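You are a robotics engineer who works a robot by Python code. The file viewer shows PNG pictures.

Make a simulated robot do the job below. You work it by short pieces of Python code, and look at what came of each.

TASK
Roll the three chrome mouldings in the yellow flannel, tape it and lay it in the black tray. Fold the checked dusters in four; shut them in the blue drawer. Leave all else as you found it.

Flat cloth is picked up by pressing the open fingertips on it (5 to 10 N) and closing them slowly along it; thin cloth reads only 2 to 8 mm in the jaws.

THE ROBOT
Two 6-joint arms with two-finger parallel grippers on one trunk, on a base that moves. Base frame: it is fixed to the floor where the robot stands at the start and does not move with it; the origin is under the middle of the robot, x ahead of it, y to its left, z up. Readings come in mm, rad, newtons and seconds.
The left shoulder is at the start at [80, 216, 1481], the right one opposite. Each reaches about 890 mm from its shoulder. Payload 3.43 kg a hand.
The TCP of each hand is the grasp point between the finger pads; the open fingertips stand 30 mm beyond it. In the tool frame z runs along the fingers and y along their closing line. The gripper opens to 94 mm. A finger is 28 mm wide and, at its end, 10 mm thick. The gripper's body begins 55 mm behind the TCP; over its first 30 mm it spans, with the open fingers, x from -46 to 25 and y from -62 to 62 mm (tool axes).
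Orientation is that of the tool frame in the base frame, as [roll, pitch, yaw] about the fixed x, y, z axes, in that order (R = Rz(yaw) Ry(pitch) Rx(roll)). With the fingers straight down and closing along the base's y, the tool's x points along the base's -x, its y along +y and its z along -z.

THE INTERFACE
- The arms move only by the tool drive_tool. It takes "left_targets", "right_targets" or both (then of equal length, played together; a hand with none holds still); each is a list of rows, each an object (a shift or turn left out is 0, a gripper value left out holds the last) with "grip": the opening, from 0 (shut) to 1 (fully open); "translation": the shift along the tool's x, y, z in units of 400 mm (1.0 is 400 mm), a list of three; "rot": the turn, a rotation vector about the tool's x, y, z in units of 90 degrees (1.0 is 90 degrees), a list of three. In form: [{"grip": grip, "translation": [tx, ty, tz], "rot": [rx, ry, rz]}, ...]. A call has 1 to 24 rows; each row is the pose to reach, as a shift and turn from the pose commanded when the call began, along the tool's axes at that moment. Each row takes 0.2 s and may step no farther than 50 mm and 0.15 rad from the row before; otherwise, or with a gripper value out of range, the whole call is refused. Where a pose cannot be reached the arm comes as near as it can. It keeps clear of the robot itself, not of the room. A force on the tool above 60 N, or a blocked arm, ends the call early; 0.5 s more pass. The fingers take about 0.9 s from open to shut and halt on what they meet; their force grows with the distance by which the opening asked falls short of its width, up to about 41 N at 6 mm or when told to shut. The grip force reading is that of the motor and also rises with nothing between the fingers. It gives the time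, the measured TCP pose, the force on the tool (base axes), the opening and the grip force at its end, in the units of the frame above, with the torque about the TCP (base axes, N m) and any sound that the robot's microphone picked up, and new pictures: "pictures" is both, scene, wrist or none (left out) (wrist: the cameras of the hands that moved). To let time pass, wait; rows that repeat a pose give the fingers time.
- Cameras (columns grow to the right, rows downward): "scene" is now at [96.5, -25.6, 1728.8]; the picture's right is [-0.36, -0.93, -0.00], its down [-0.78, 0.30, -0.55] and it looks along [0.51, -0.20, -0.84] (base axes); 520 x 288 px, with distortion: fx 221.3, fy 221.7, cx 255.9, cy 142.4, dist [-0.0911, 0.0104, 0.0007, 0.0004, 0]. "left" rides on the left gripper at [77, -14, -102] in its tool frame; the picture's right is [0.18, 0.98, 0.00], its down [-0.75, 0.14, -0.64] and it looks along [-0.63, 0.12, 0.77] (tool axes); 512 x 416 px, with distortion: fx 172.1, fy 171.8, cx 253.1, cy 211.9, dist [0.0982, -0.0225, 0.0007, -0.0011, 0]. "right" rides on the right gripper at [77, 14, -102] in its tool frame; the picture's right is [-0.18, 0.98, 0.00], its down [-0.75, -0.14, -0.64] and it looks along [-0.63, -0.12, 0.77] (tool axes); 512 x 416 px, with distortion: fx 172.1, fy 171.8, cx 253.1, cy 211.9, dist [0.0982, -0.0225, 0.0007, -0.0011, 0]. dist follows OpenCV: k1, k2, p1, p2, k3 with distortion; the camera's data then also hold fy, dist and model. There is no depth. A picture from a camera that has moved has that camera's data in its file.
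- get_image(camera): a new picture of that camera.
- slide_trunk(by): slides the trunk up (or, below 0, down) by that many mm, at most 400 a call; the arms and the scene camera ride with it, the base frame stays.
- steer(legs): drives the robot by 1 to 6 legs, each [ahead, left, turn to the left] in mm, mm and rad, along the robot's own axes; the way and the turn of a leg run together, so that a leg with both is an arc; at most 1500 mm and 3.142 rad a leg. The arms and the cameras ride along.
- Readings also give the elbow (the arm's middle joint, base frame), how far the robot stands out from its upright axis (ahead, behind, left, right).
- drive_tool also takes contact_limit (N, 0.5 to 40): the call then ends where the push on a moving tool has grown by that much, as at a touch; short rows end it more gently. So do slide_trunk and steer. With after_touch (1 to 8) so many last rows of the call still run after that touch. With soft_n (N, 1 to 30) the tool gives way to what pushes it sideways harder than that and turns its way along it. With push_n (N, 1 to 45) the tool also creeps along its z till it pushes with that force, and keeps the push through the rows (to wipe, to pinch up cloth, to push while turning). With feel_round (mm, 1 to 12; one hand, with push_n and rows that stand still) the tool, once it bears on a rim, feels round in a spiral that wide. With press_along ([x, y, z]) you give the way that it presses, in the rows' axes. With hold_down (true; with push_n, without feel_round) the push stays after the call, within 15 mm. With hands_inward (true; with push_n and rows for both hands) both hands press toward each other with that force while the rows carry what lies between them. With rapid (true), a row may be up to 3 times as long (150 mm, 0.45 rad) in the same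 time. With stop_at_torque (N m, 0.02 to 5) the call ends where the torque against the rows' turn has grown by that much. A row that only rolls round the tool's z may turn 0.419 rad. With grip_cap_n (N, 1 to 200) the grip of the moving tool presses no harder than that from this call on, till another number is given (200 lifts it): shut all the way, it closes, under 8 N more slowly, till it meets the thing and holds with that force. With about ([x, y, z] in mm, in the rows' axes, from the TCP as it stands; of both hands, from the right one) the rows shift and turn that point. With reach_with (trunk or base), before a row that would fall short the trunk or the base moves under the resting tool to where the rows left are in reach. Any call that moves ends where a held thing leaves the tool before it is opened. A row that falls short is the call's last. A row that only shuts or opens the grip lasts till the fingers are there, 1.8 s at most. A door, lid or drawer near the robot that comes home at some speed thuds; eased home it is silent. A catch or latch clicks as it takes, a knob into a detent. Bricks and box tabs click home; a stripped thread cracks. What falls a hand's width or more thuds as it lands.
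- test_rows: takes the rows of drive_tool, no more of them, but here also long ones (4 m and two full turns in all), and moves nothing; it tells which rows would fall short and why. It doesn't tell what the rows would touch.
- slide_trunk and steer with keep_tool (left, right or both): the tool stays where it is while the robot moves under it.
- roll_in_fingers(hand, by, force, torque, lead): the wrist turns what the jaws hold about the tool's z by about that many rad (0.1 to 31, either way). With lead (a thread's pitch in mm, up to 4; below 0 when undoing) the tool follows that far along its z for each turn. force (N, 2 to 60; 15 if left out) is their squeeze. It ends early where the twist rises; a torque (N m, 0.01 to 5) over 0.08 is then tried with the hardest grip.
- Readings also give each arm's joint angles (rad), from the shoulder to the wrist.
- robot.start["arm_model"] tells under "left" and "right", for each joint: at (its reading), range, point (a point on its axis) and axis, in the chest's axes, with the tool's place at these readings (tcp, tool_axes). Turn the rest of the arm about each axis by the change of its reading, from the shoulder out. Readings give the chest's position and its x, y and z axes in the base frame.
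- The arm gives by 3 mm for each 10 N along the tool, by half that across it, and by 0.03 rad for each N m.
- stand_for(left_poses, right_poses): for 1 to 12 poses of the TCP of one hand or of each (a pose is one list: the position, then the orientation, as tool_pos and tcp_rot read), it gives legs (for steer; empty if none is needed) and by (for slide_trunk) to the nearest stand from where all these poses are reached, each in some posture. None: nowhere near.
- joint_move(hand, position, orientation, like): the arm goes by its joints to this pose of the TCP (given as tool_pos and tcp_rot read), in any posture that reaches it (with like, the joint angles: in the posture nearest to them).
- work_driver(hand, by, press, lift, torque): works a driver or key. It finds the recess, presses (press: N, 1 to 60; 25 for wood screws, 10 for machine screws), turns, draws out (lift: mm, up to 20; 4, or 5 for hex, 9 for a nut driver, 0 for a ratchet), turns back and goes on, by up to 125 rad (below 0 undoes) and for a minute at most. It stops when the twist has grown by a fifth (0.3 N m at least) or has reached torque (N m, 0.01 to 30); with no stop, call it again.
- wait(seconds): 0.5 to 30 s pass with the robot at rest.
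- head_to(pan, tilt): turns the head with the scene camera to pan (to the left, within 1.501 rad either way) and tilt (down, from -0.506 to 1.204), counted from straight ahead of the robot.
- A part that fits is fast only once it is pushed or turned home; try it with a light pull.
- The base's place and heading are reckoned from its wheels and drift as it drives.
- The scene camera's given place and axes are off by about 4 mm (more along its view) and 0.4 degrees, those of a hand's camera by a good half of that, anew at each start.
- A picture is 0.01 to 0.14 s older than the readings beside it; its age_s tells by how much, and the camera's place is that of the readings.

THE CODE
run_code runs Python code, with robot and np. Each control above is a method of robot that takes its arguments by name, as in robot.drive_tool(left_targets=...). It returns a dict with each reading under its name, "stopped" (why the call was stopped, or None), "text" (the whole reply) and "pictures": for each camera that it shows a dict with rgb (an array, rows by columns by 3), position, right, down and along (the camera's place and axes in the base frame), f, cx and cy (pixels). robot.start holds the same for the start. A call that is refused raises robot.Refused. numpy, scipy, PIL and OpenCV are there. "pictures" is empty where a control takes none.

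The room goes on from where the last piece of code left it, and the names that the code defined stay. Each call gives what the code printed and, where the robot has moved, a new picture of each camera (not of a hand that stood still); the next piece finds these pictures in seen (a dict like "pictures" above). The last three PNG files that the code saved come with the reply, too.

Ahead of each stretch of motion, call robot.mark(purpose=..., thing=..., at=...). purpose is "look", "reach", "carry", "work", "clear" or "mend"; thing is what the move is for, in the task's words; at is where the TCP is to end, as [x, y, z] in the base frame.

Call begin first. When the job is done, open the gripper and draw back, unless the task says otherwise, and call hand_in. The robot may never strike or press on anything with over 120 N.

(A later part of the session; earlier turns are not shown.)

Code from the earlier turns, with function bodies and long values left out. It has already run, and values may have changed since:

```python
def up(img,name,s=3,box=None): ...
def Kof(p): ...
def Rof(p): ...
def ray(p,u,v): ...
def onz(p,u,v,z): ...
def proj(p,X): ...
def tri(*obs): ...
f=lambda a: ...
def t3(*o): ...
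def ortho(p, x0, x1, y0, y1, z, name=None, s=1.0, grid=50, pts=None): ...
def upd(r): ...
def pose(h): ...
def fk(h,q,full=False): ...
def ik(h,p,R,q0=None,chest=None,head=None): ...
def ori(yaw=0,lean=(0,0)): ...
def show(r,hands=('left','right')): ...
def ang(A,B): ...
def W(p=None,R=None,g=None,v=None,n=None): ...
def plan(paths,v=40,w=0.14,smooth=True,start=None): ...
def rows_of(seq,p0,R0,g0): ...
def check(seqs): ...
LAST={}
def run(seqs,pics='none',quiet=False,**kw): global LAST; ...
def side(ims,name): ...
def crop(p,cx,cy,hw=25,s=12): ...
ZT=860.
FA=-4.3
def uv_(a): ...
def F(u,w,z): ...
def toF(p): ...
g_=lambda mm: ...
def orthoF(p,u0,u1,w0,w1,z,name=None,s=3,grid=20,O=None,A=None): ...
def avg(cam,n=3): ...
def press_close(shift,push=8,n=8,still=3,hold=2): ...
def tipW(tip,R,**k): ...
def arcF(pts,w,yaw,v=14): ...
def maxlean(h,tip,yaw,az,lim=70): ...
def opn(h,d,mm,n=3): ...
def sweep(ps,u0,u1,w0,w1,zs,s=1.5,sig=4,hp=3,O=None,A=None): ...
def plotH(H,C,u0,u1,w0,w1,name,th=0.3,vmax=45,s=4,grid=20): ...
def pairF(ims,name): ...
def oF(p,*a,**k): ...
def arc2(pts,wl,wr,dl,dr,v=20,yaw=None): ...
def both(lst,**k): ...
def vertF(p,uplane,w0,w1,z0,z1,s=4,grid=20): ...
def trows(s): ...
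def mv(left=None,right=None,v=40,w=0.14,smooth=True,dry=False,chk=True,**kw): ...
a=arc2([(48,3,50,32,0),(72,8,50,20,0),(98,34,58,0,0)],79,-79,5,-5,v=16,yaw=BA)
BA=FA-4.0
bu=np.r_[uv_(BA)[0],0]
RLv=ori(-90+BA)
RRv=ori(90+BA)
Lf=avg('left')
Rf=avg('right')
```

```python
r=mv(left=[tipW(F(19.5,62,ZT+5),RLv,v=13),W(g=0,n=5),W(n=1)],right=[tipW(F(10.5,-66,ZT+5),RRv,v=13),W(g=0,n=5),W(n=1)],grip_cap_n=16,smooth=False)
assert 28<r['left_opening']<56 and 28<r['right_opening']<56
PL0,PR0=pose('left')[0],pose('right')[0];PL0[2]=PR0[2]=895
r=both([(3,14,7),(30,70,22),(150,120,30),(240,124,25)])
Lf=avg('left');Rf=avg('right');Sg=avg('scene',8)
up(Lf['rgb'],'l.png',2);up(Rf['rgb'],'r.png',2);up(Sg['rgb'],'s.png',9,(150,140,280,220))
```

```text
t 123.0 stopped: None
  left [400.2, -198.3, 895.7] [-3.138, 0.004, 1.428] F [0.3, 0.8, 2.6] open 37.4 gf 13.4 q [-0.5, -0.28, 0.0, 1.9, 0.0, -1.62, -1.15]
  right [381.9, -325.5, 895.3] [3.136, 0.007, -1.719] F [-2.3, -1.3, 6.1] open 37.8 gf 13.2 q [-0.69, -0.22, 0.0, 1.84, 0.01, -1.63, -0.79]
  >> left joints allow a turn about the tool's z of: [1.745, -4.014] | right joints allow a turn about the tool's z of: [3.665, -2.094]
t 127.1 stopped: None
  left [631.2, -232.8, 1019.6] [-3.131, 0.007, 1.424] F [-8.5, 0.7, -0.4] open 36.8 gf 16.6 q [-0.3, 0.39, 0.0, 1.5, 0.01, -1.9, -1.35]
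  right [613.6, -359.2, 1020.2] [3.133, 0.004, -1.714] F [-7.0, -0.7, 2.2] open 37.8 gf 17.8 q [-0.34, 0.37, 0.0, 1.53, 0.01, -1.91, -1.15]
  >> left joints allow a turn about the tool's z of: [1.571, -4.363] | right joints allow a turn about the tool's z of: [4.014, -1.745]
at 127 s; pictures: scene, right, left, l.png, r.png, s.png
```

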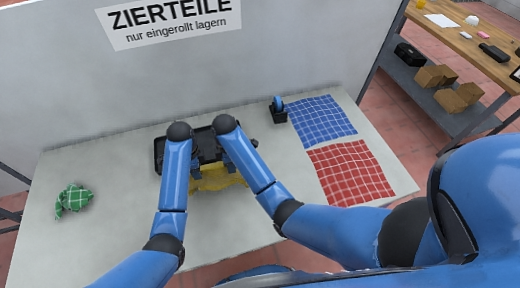

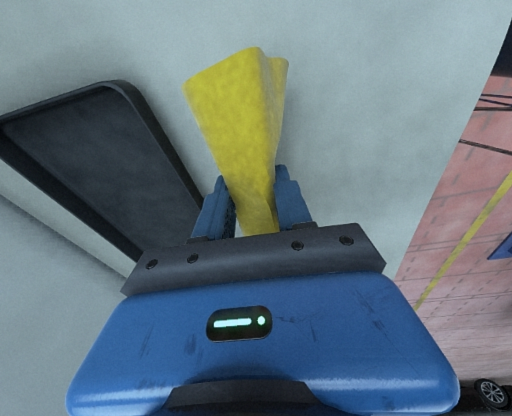

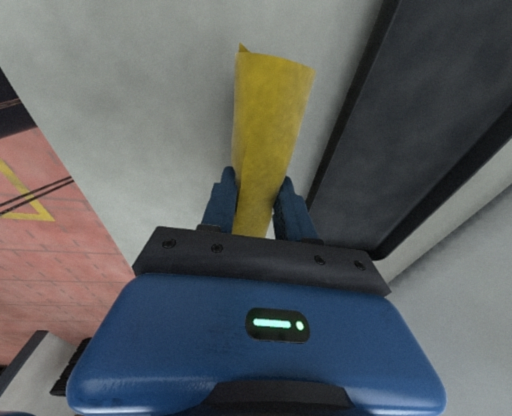

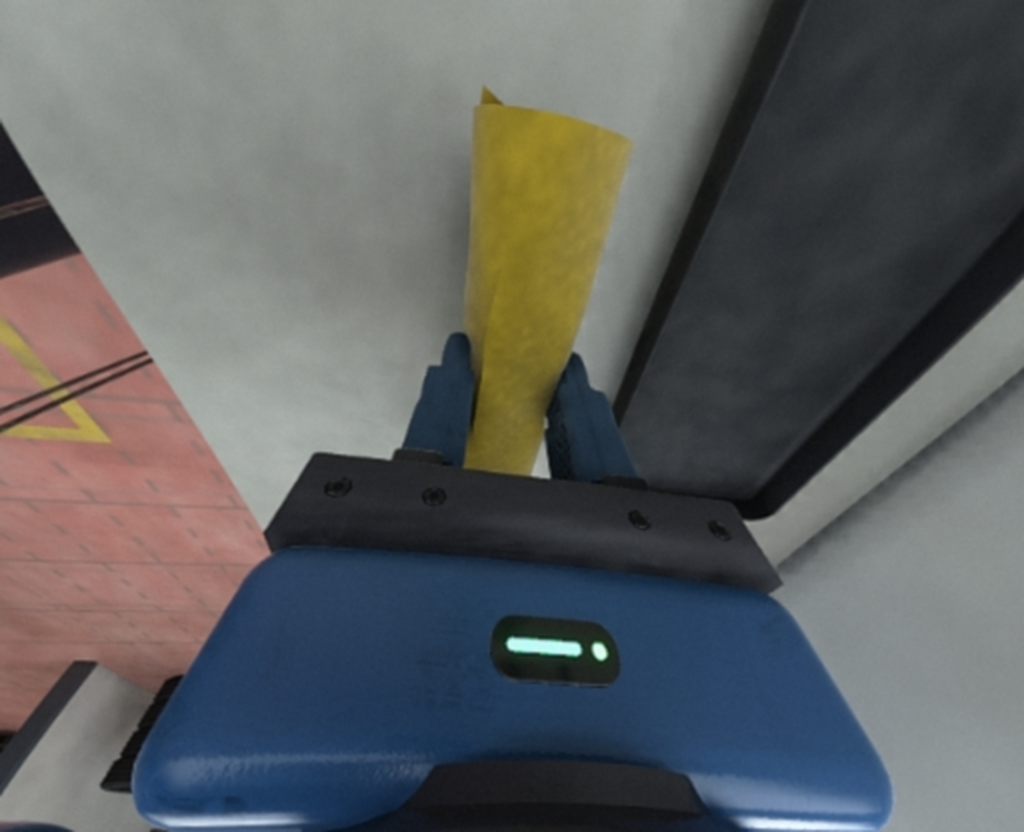

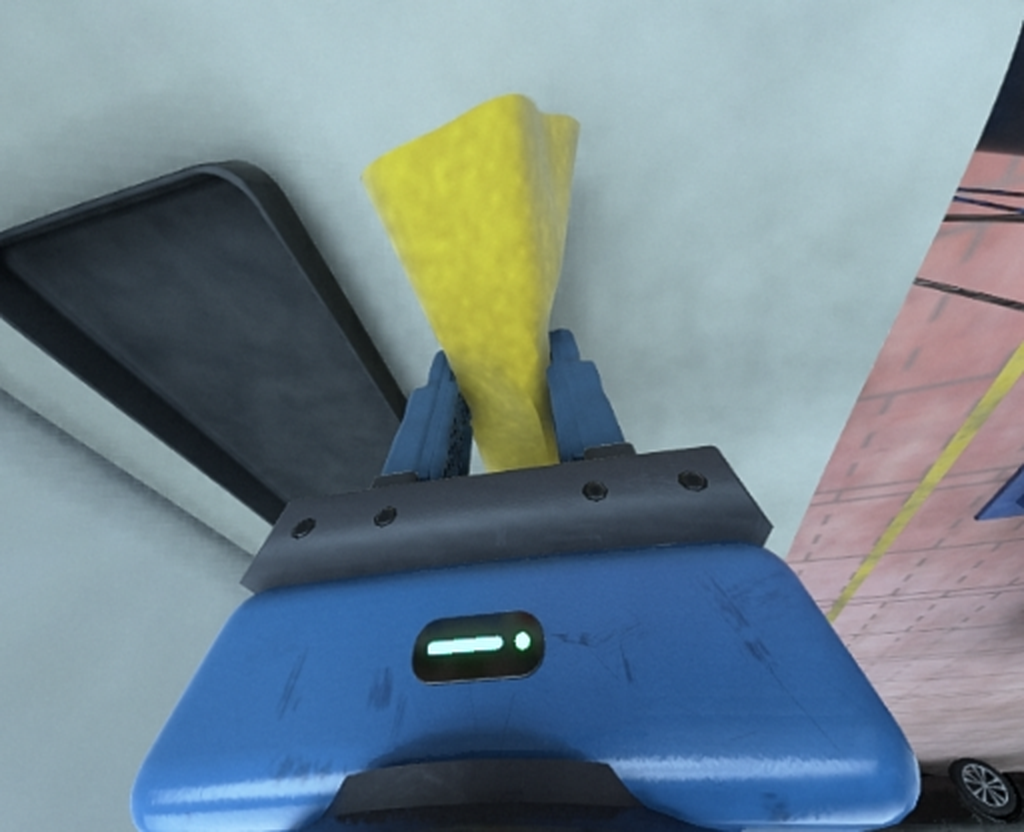

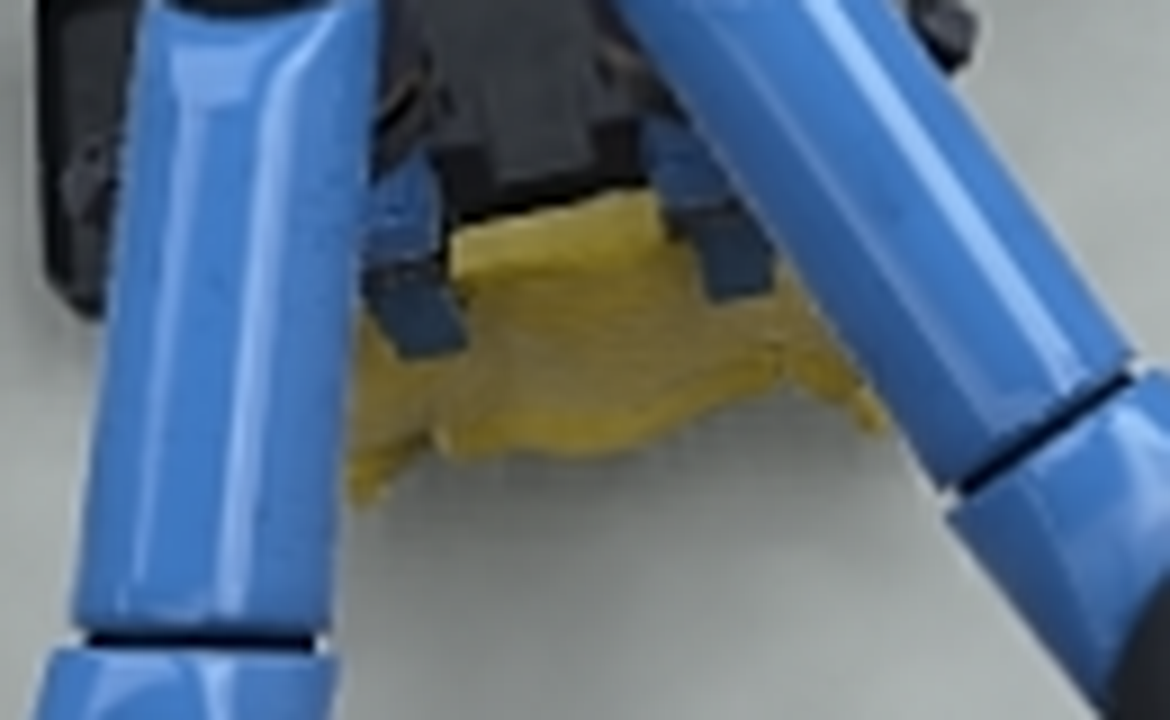

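```python
r=robot.get_image(camera='scene');print(r['text']);print(r.keys())
print(LAST['text'])
```

```text
taken
dict_keys(['stopped', 'text', 'taken', 'pictures'])
time: 127.1
left_tool_pos: [631.2, -232.8, 1019.6]
left_tcp_rot: [-3.131, 0.007, 1.424]
left_contact_force: [-8.5, 0.7, -0.4]
left_wrist_torque: [0.12, 0.02, -0.12]
left_opening: 36.8
left_grasp_force: 16.6
left_joint angles: [-0.3, 0.386, 0.0, 1.503, 0.01, -1.901, -1.353]
left_elbow: [344.0, -121.0, 1159.0]
right_tool_pos: [613.6, -359.2, 1020.2]
right_tcp_rot: [3.133, 0.004, -1.714]
right_contact_force: [-7.0, -0.7, 2.2]
right_wrist_torque: [0.21, 0.07, 0.25]
right_opening: 37.8
right_grasp_force: 17.8
right_joint angles: [-0.339, 0.372, 0.0, 1.527, 0.007, -1.908, -1.147]
right_elbow: [318.0, -446.0, 1156.0]
left joints allow a turn about the tool's z of: [1.571, -4.363]
right joints allow a turn about the tool's z of: [4.014, -1.745]
trunk travel left (down, up): [-812.0, 28.0]
robot x, y, heading: [94.3, -276.2, -0.06]
stands out: [590.0, 400.0, 380.0, 380.0]
chest position: [87.2, -271.2, 1480.5]
chest axes: [[0.9982, -0.06, 0.0032], [0.06, 0.9982, 0.0], [-0.0032, 0.0002, 1.0]]
head pan, tilt: [-0.3, 0.949]
at 130 s; pictures: none, as the robot has not moved
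```

```python
robot.mark(purpose='work',thing='flannel roll, lay the flap out',at=(PL0+115*bu).tolist())
r=both([(266,110,14),(262,92,10),(238,76,12),(210,56,13),(184,34,13),(164,16,12),(150,7,10),(120,4,9),(116,0.5,4)])
print(r['chest position'],r['robot x, y, heading'])
Lf=avg('left');Rf=avg('right')
side([oF(Lf,70,250,-20,170,863,s=3.5),oF(Rf,70,250,-170,20,863,s=3.5)],'o.png')
up(avg('scene',6)['rgb'],'s.png',9,(150,165,290,245))
```

```text
t 136.1 stopped: None
  left [517.1, -215.5, 896.6] [-3.131, 0.009, 1.421] F [-7.8, 1.3, 6.7] open 37.1 gf 16.8 q [-0.37, 0.04, 0.0, 1.58, 0.01, -1.64, -1.3]
  right [498.8, -341.8, 895.6] [3.135, 0.002, -1.719] F [-4.2, -1.2, 3.7] open 37.4 gf 15.5 q [-0.47, 0.05, 0.0, 1.57, 0.01, -1.63, -1.01]
  >> left joints allow a turn about the tool's z of: [1.571, -4.189] | right joints allow a turn about the tool's z of: [4.014, -1.92]
[87.5, -271.1, 1480.5] [94.6, -276.2, -0.06]
at 137 s; pictures: scene, right, left, o.png, s.png
```

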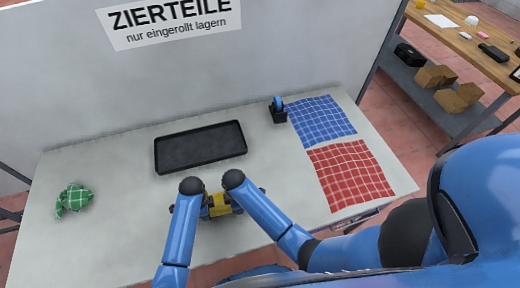

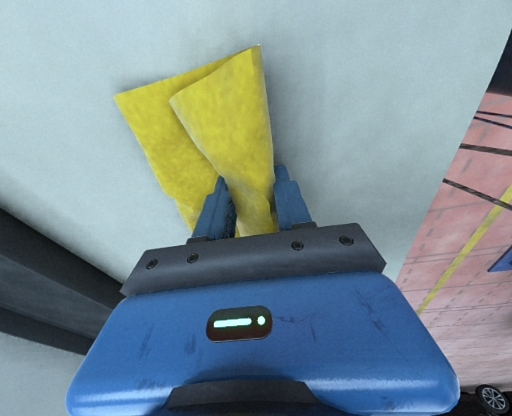

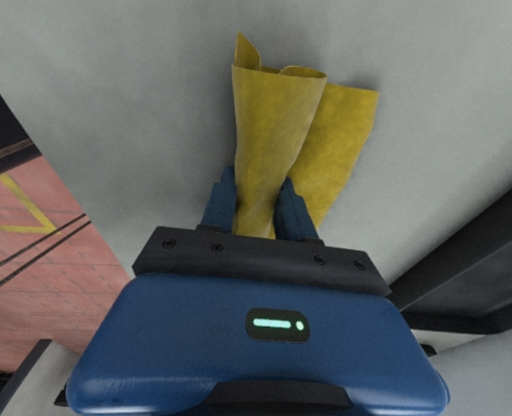

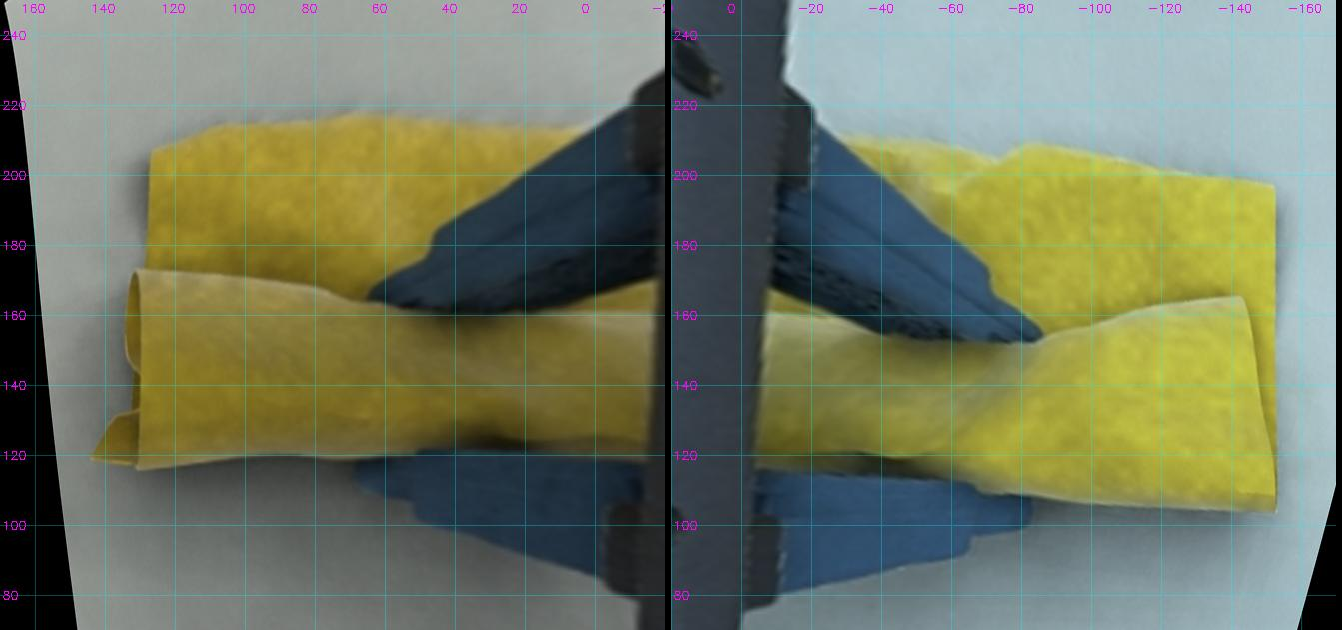

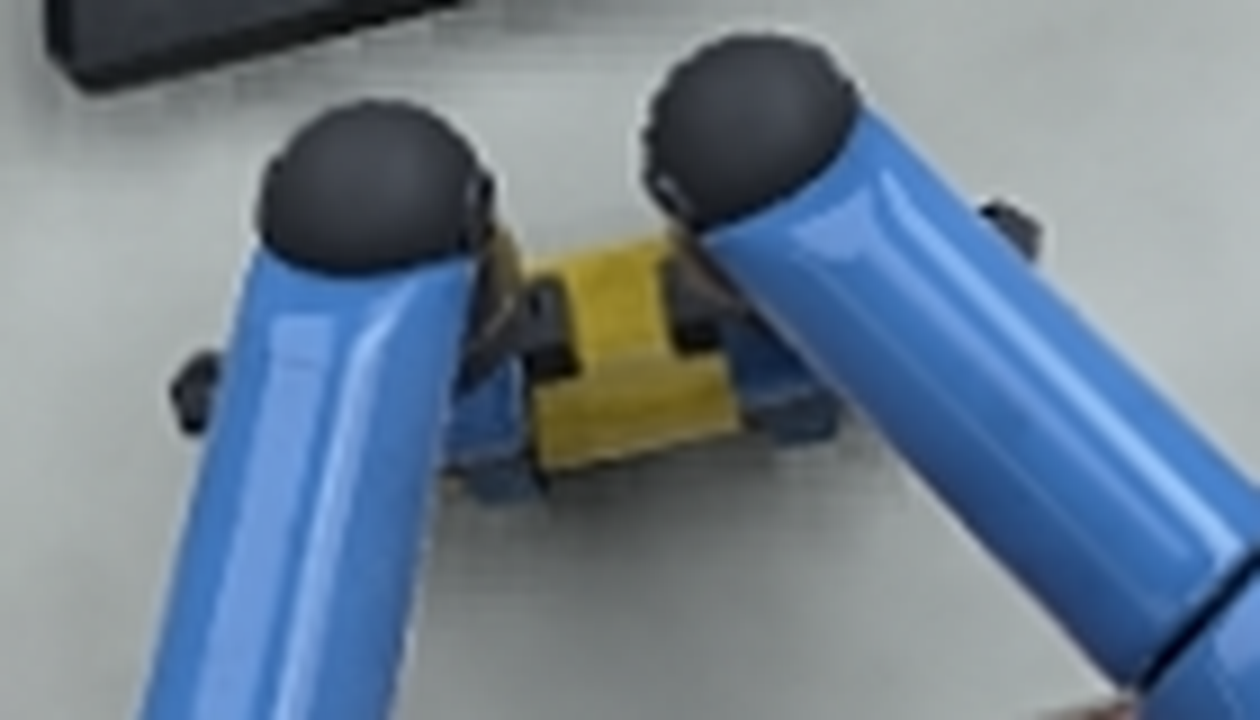

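```python
robot.mark(purpose='clear',thing='flannel roll',at=F(205,100,945).tolist())
r=mv(left=[W(g=g_(36),n=1),W(g=g_(50),n=4),W(n=2)],right=[W(g=g_(36),n=1),W(g=g_(50),n=4),W(n=2)],grip_cap_n=200)
print(r['chest position'],r['robot x, y, heading'])
pl,pr=pose('left')[0],pose('right')[0]
R0=ori(BA)
robot.mark(purpose='reach',thing='yellow flannel, last flap',at=F(210,100,893).tolist())
r=mv(left=[W(pl+[0,0,48],v=16),W(F(208,98,942),R0,g_(34))],right=[W(pr+[0,0,48],v=16),W(F(198,-120,942),R0,g_(34))])
print(r['chest position'],r['robot x, y, heading'])
Lf=avg('left',6);Rf=avg('right',6)
side([oF(Lf,90,260,-100,170,863,s=3),oF(Rf,90,260,-170,100,863,s=3)],'o.png')
up(Lf['rgb'],'l.png',2);up(Rf['rgb'],'r.png',2)
```

```text
t 140.2 stopped: None
  left [518.2, -215.4, 896.0] [-3.119, 0.012, 1.415] F [0.0, -0.1, 0.4] open 50.2 gf 0.1 q [-0.36, 0.04, 0.0, 1.59, 0.02, -1.65, -1.3]
  right [500.2, -342.0, 895.1] [3.121, 0.003, -1.717] F [-0.5, -1.2, 2.5] open 49.6 gf 0.0 q [-0.47, 0.05, 0.0, 1.57, 0.01, -1.64, -1.02]
  >> left joints allow a turn about the tool's z of: [1.571, -4.189] | right joints allow a turn about the tool's z of: [4.014, -1.92]
[92.3, -271.4, 1480.5] [92.6, -274.4, -0.065]
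t 143.8 stopped: None
  left [592.9, -176.7, 941.8] [3.135, 0.019, 3.011] F [-0.7, -0.8, 0.2] open 35.2 gf 0.0 q [-0.22, 0.18, 0.0, 1.56, -0.01, -1.72, 0.15]
  right [565.9, -393.6, 941.5] [3.135, 0.016, 2.997] F [-2.7, -1.1, 3.5] open 33.6 gf 0.0 q [-0.3, 0.16, 0.0, 1.58, 0.0, -1.72, 0.38]
  >> left joints allow a turn about the tool's z of: [3.142, -2.793] | right joints allow a turn about the tool's z of: [2.618, -3.316]
[92.0, -271.4, 1480.5] [92.6, -274.4, -0.065]
at 144 s; pictures: scene, right, left, o.png, l.png, r.png
```

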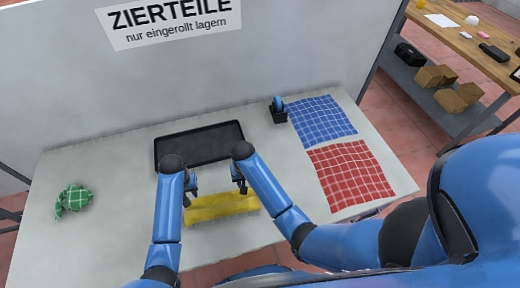

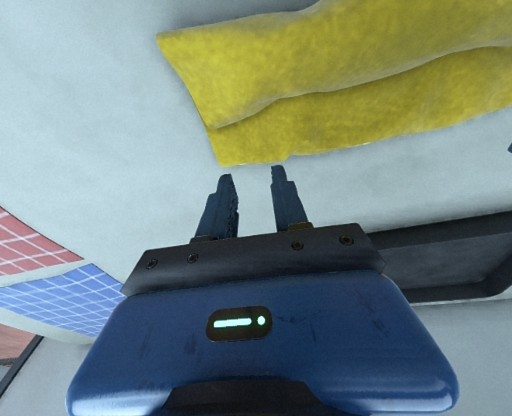

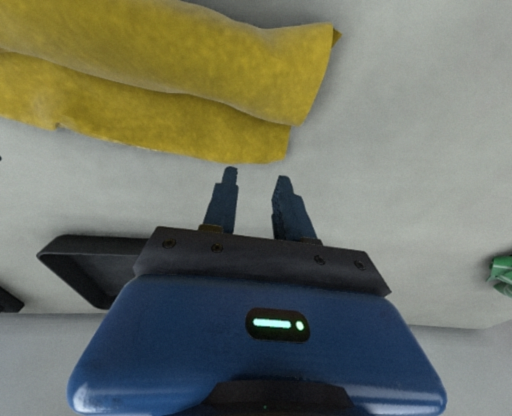

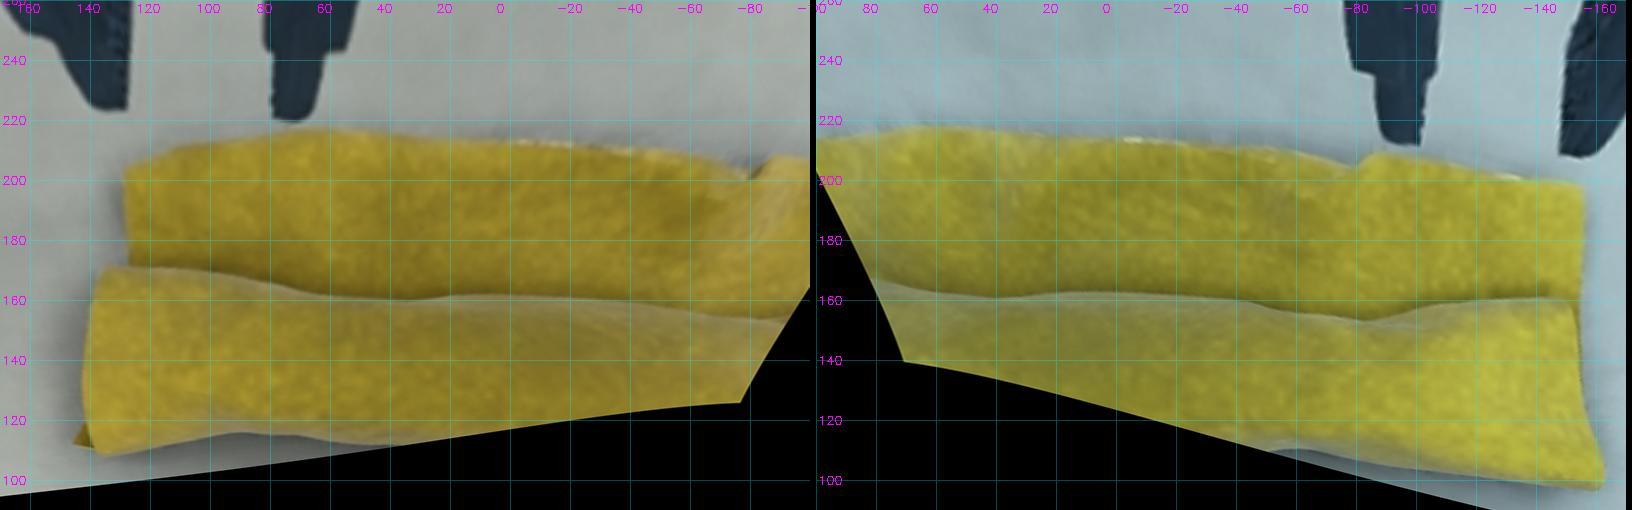

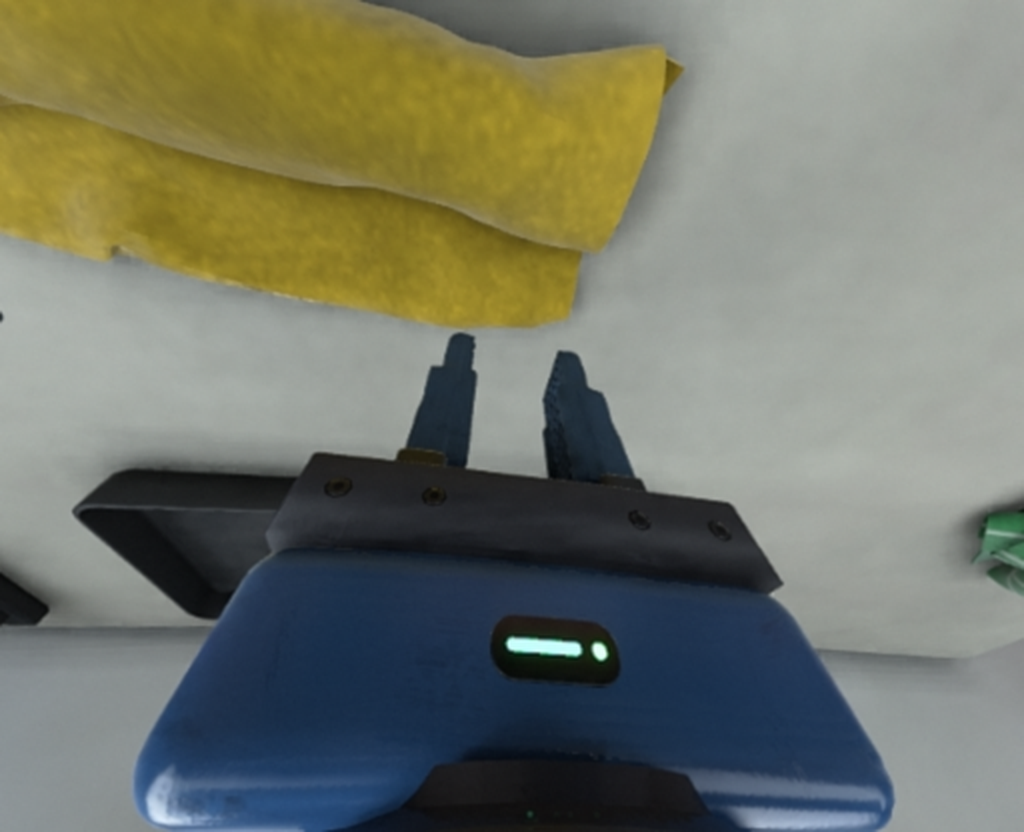

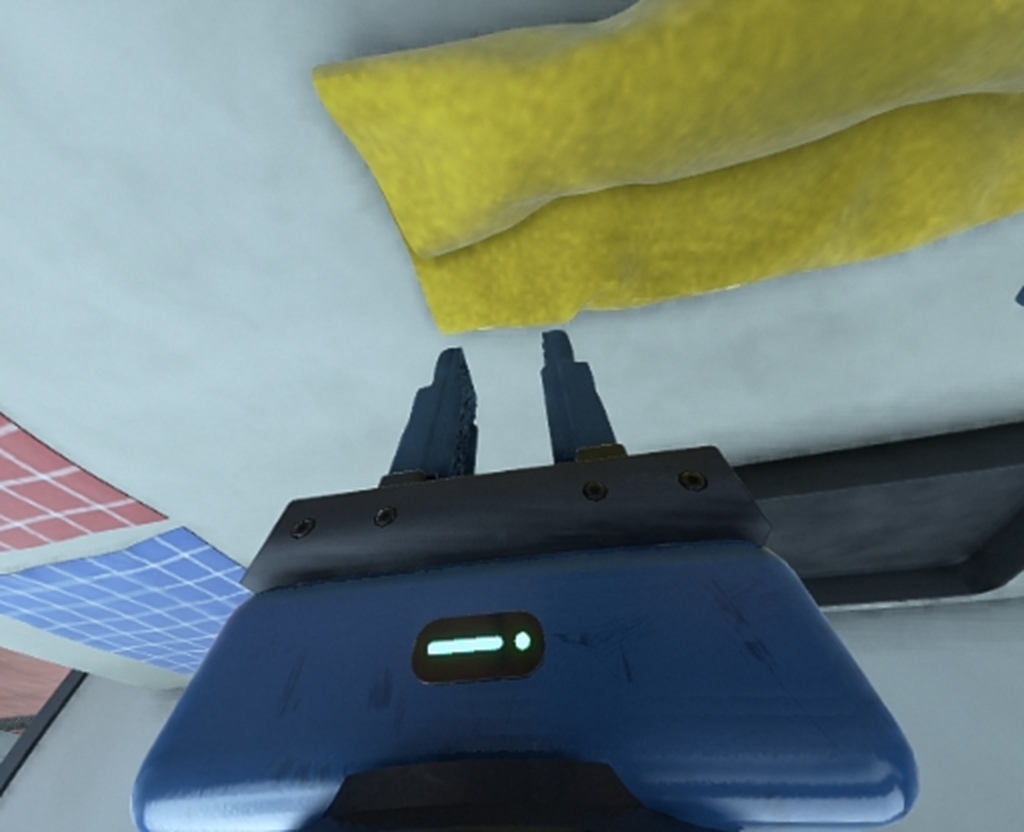

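```python
Lf=avg('left',10);Rf=avg('right',10)
H,C=sweep([Lf,Rf],110,240,-120,100,np.arange(852,905,0.6),sig=3,hp=2)
plotH(H+4.5,C,110,240,-120,100,'o.png',vmax=40,th=0.3,s=5)
up(np.ascontiguousarray(Lf['rgb'][::-1,::-1]),'l.png',4.5,(160,235,512,416));up(np.ascontiguousarray(Rf['rgb'][::-1,::-1]),'r.png',4.5,(0,235,360,416))
```

```text
at 144 s; pictures: o.png, l.png, r.png
```

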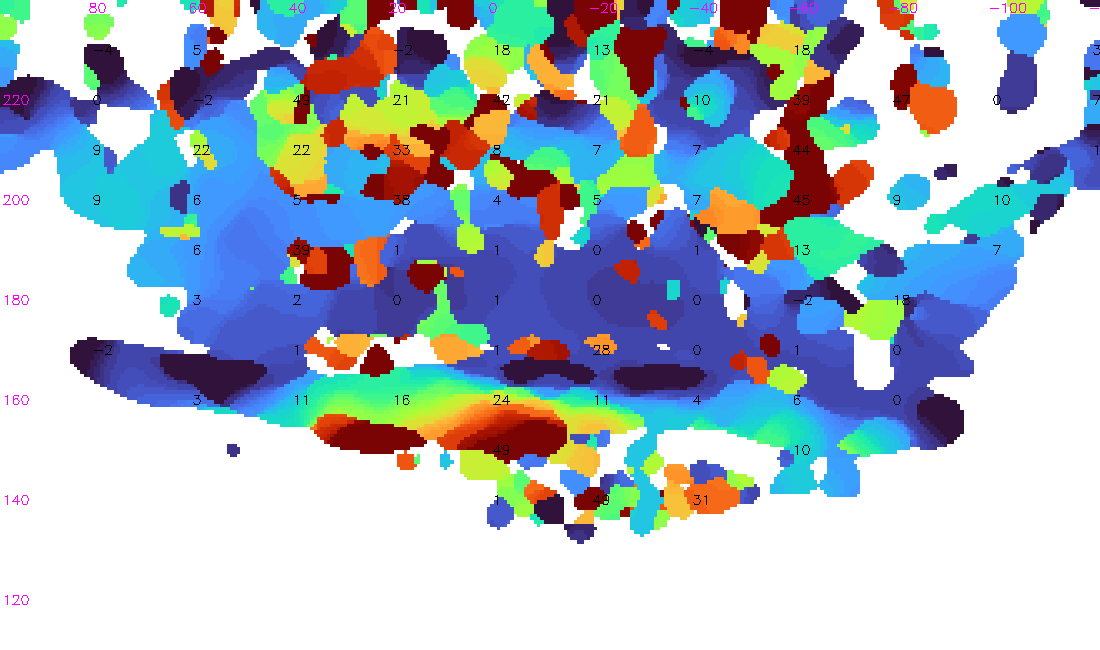

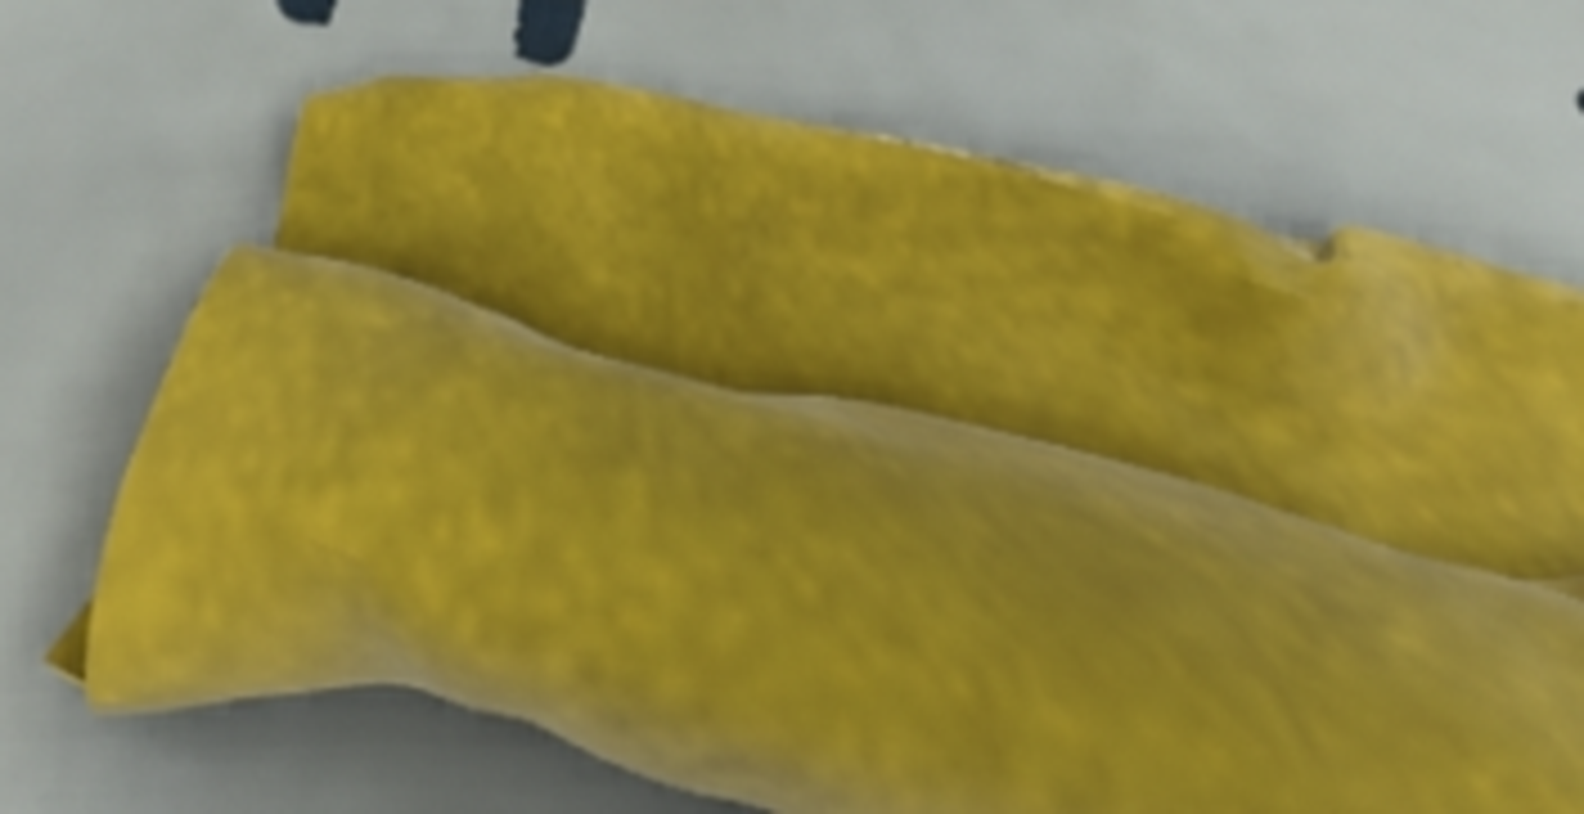

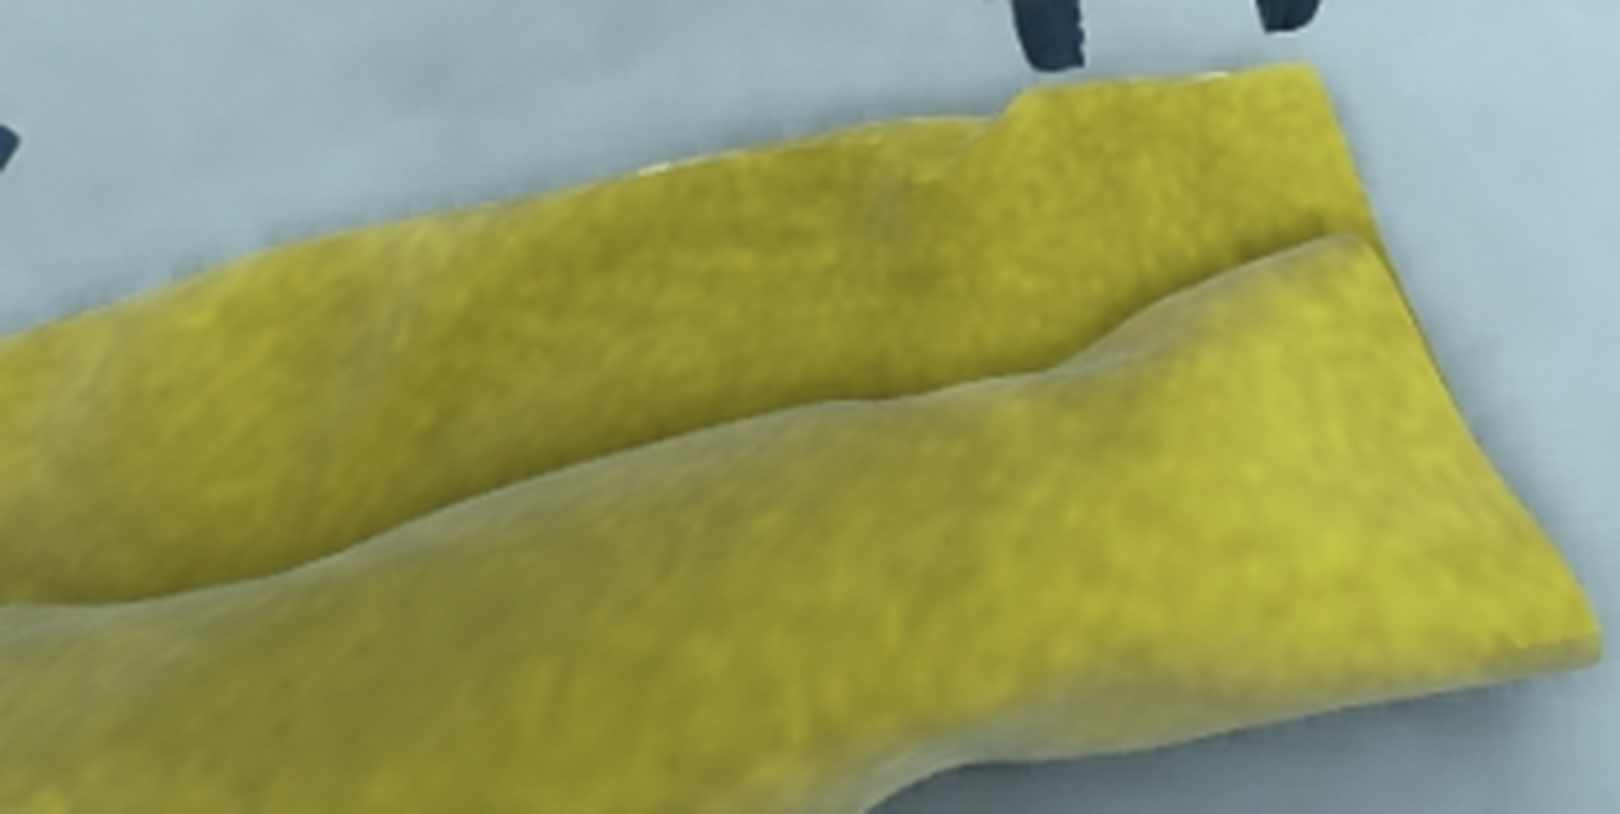

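```python
BA=FA-3.0
bu=np.r_[uv_(BA)[0],0];bw=np.r_[uv_(BA)[1],0]
RLv=ori(-90+BA);RRv=ori(90+BA)
r=mv(left=[tipW(F(205,82,ZT+24),RLv,g=g_(30))],right=[tipW(F(195,-108,ZT+24),RRv,g=g_(30))])
Lf=avg('left');Rf=avg('right')
side([oF(Lf,90,260,0,170,866,s=3.5),oF(Rf,90,260,-190,-20,866,s=3.5)],'o.png')
```

```text
t 146.9 stopped: None
  left [586.3, -192.7, 913.3] [3.14, 0.002, 1.44] F [-0.6, -0.2, 1.2] open 29.1 gf 0.0 q [-0.26, 0.18, 0.0, 1.47, 0.0, -1.65, -1.38]
  right [563.2, -381.1, 913.6] [3.14, -0.005, -1.698] F [-2.3, -1.6, 4.2] open 30.7 gf 0.2 q [-0.33, 0.18, 0.0, 1.48, -0.0, -1.66, -1.18]
  >> left joints allow a turn about the tool's z of: [1.571, -4.363] | right joints allow a turn about the tool's z of: [4.189, -1.745]
at 147 s; pictures: scene, right, left, o.png
```

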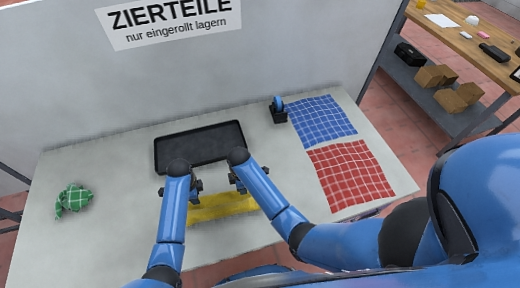

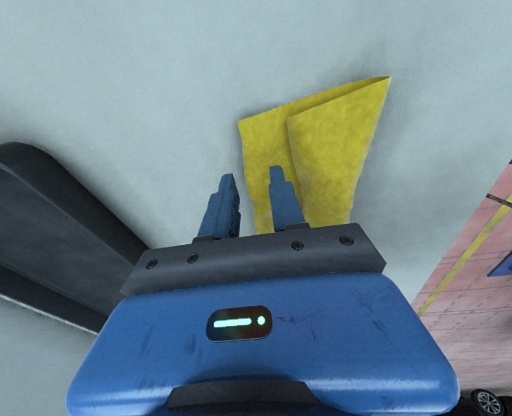

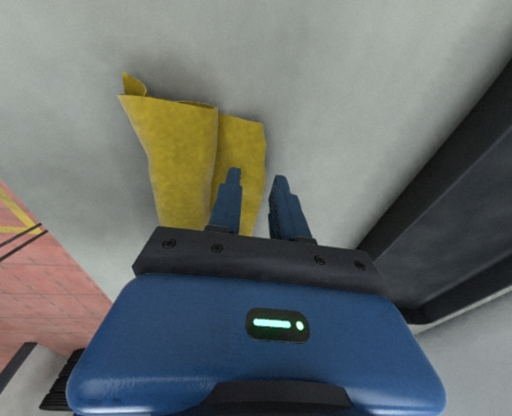

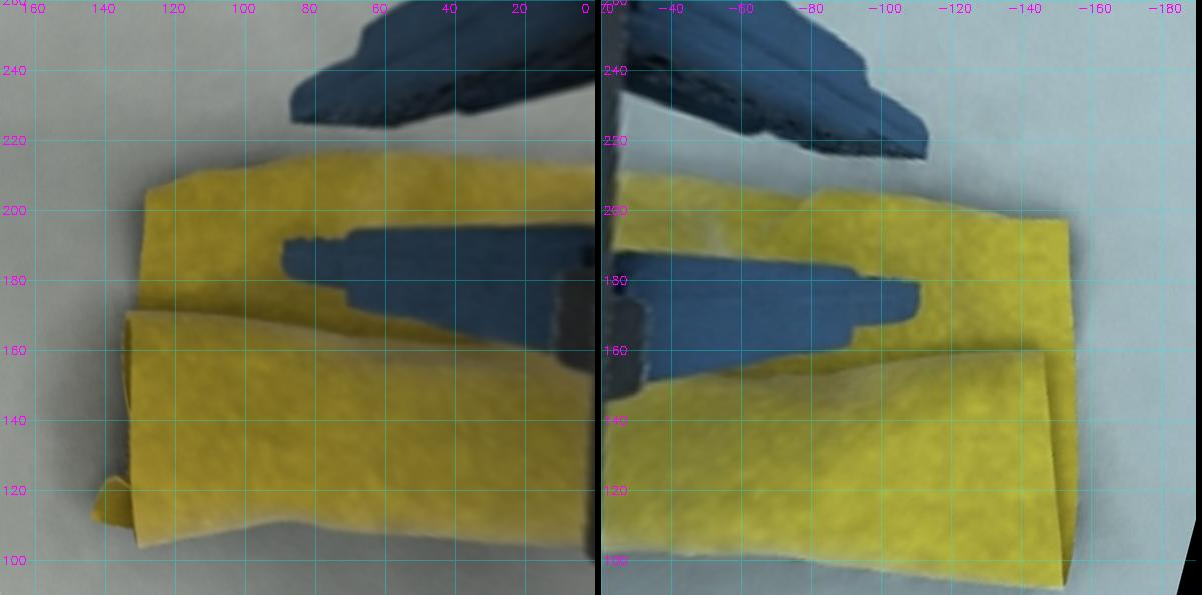

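```python
r=mv(left=[tipW(F(207,82,ZT+3.5),RLv,v=10)],right=[tipW(F(196,-108,ZT+3.5),RRv,v=10)],quiet=True)
robot.mark(purpose='work',thing='yellow flannel, wind the last flap onto the top',at=F(110,82,925).tolist())
r=press_close({'left':-10*bu,'right':-10*bu},push=7,n=6)
Lf=avg('left');Rf=avg('right')
up(Lf['rgb'],'l.png',5,(120,50,340,250));up(Rf['rgb'],'r.png',5,(190,50,410,250))
```

```text
t 150.4 stopped: None
  left [580.0, -191.7, 891.1] [3.135, -0.005, 1.443] F [1.4, 0.6, 7.8] open 2.9 gf 7.4 q [-0.26, 0.17, 0.0, 1.41, -0.0, -1.58, -1.38]
  right [552.8, -380.5, 891.9] [-3.138, 0.005, -1.698] F [0.4, -1.1, 6.7] open 1.9 gf 41.3 q [-0.33, 0.15, 0.0, 1.44, 0.0, -1.58, -1.17]
  >> left joints allow a turn about the tool's z of: [1.571, -4.363] | right joints allow a turn about the tool's z of: [4.189, -1.745]
at 150 s; pictures: scene, right, left, l.png, r.png
```

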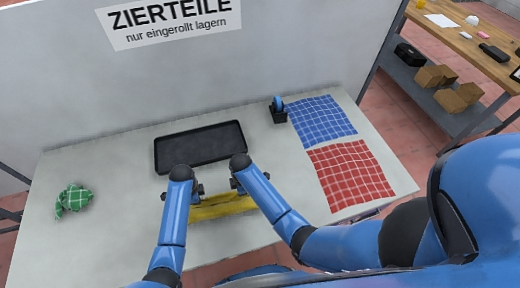

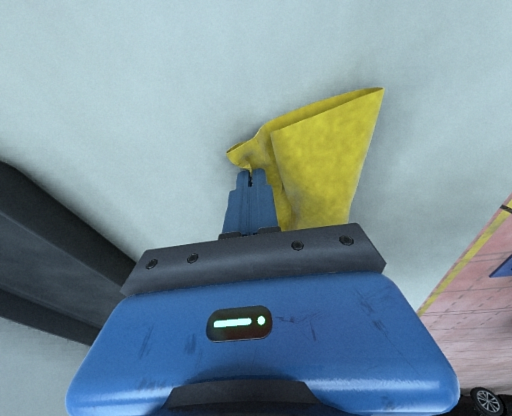

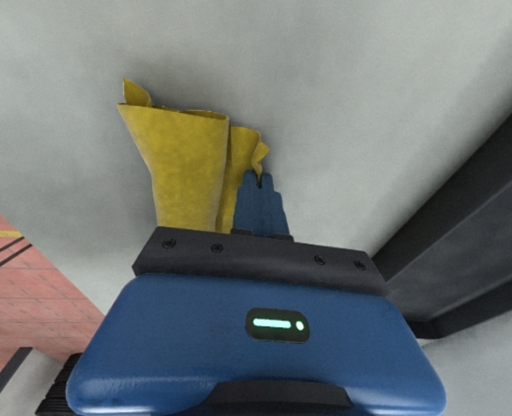

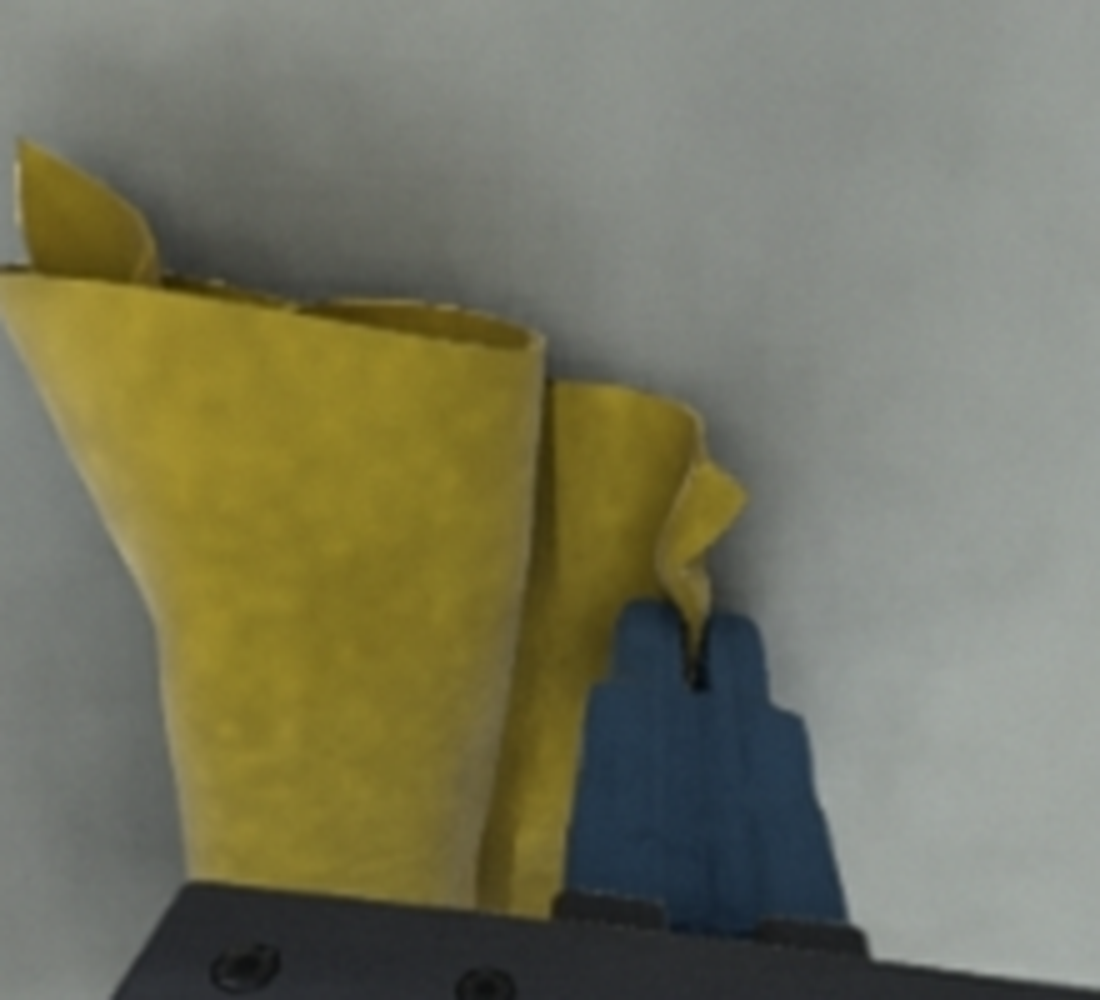

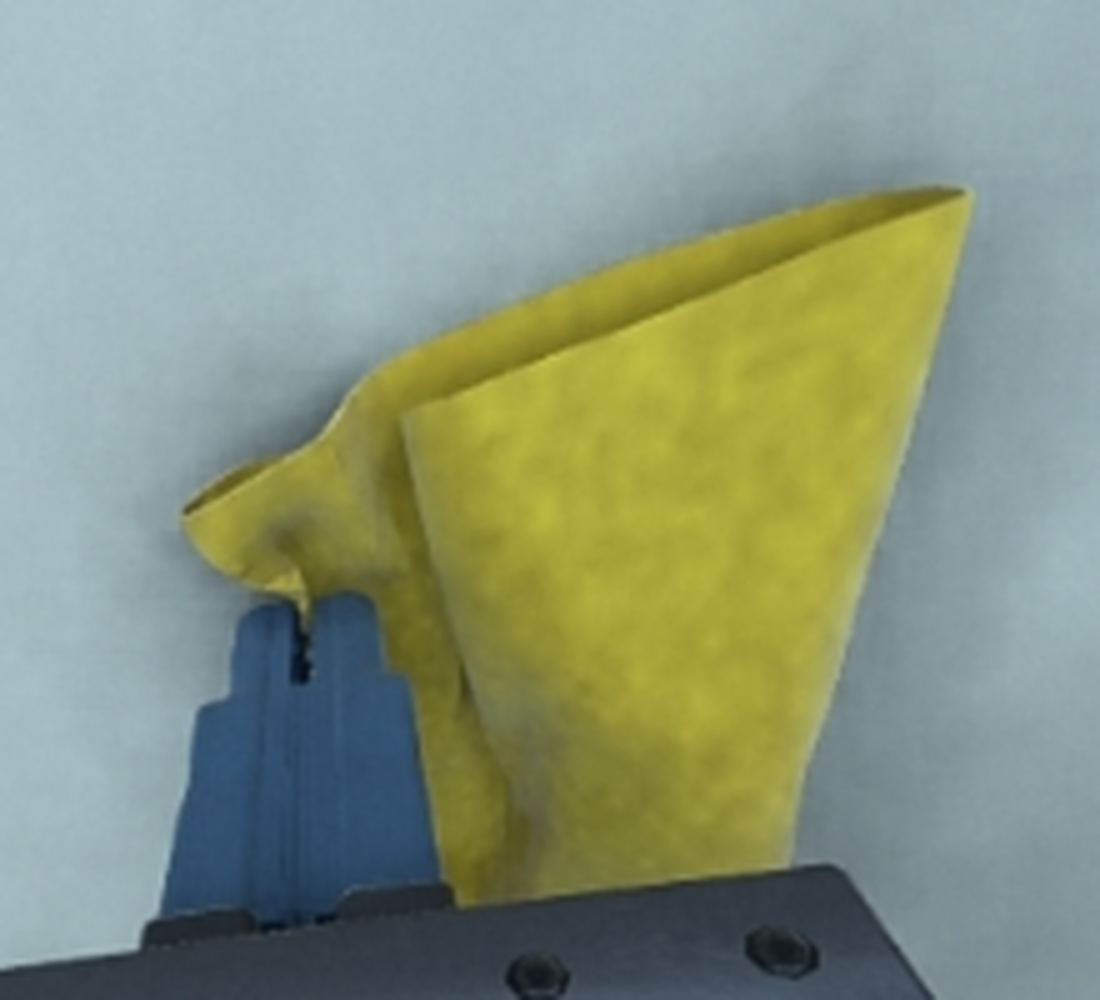

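```python
def arc3(pts,wl,wr,dl,dr,v=10):
    o={'left':[],'right':[]}
    for u,h,le in pts:
        cw=(191-u)*0.05
        o['left'].append(tipW(F(u+dl,wl+cw,ZT+h),ori(-90+BA,(le,BA)),v=v));o['right'].append(tipW(F(u+dr,wr+cw,ZT+h),ori(90+BA,(le,BA)),v=v))
    return o
r=mv(**arc3([(189,12,0),(179,32,6),(160,52,14),(138,64,22),(116,62,30)],82,-108,5.5,-5.5))
Lf=avg('left');Rf=avg('right');Sg=avg('scene',6)
up(Lf['rgb'],'l.png',2);up(Rf['rgb'],'r.png',2);side([oF(Sg,30,230,-170,170,880,s=3.5)],'s.png')
```

```text
t 153.9 stopped: None
  left [487.6, -180.5, 946.1] [2.623, 0.002, 1.443] F [0.0, 0.5, -0.2] open 2.6 gf 7.5 q [-0.42, -0.35, 0.0, 2.03, -0.19, -1.19, -1.19]
  right [462.8, -368.9, 946.5] [-2.618, 0.0, -1.693] F [0.6, -0.7, 4.0] open 1.9 gf 40.8 q [-0.65, -0.31, 0.0, 2.0, -0.35, -1.29, -0.83]
  >> left joints allow a turn about the tool's z of: [1.745, -4.189] | right joints allow a turn about the tool's z of: [3.84, -2.094]
at 154 s; pictures: scene, right, left, l.png, r.png, s.png
```

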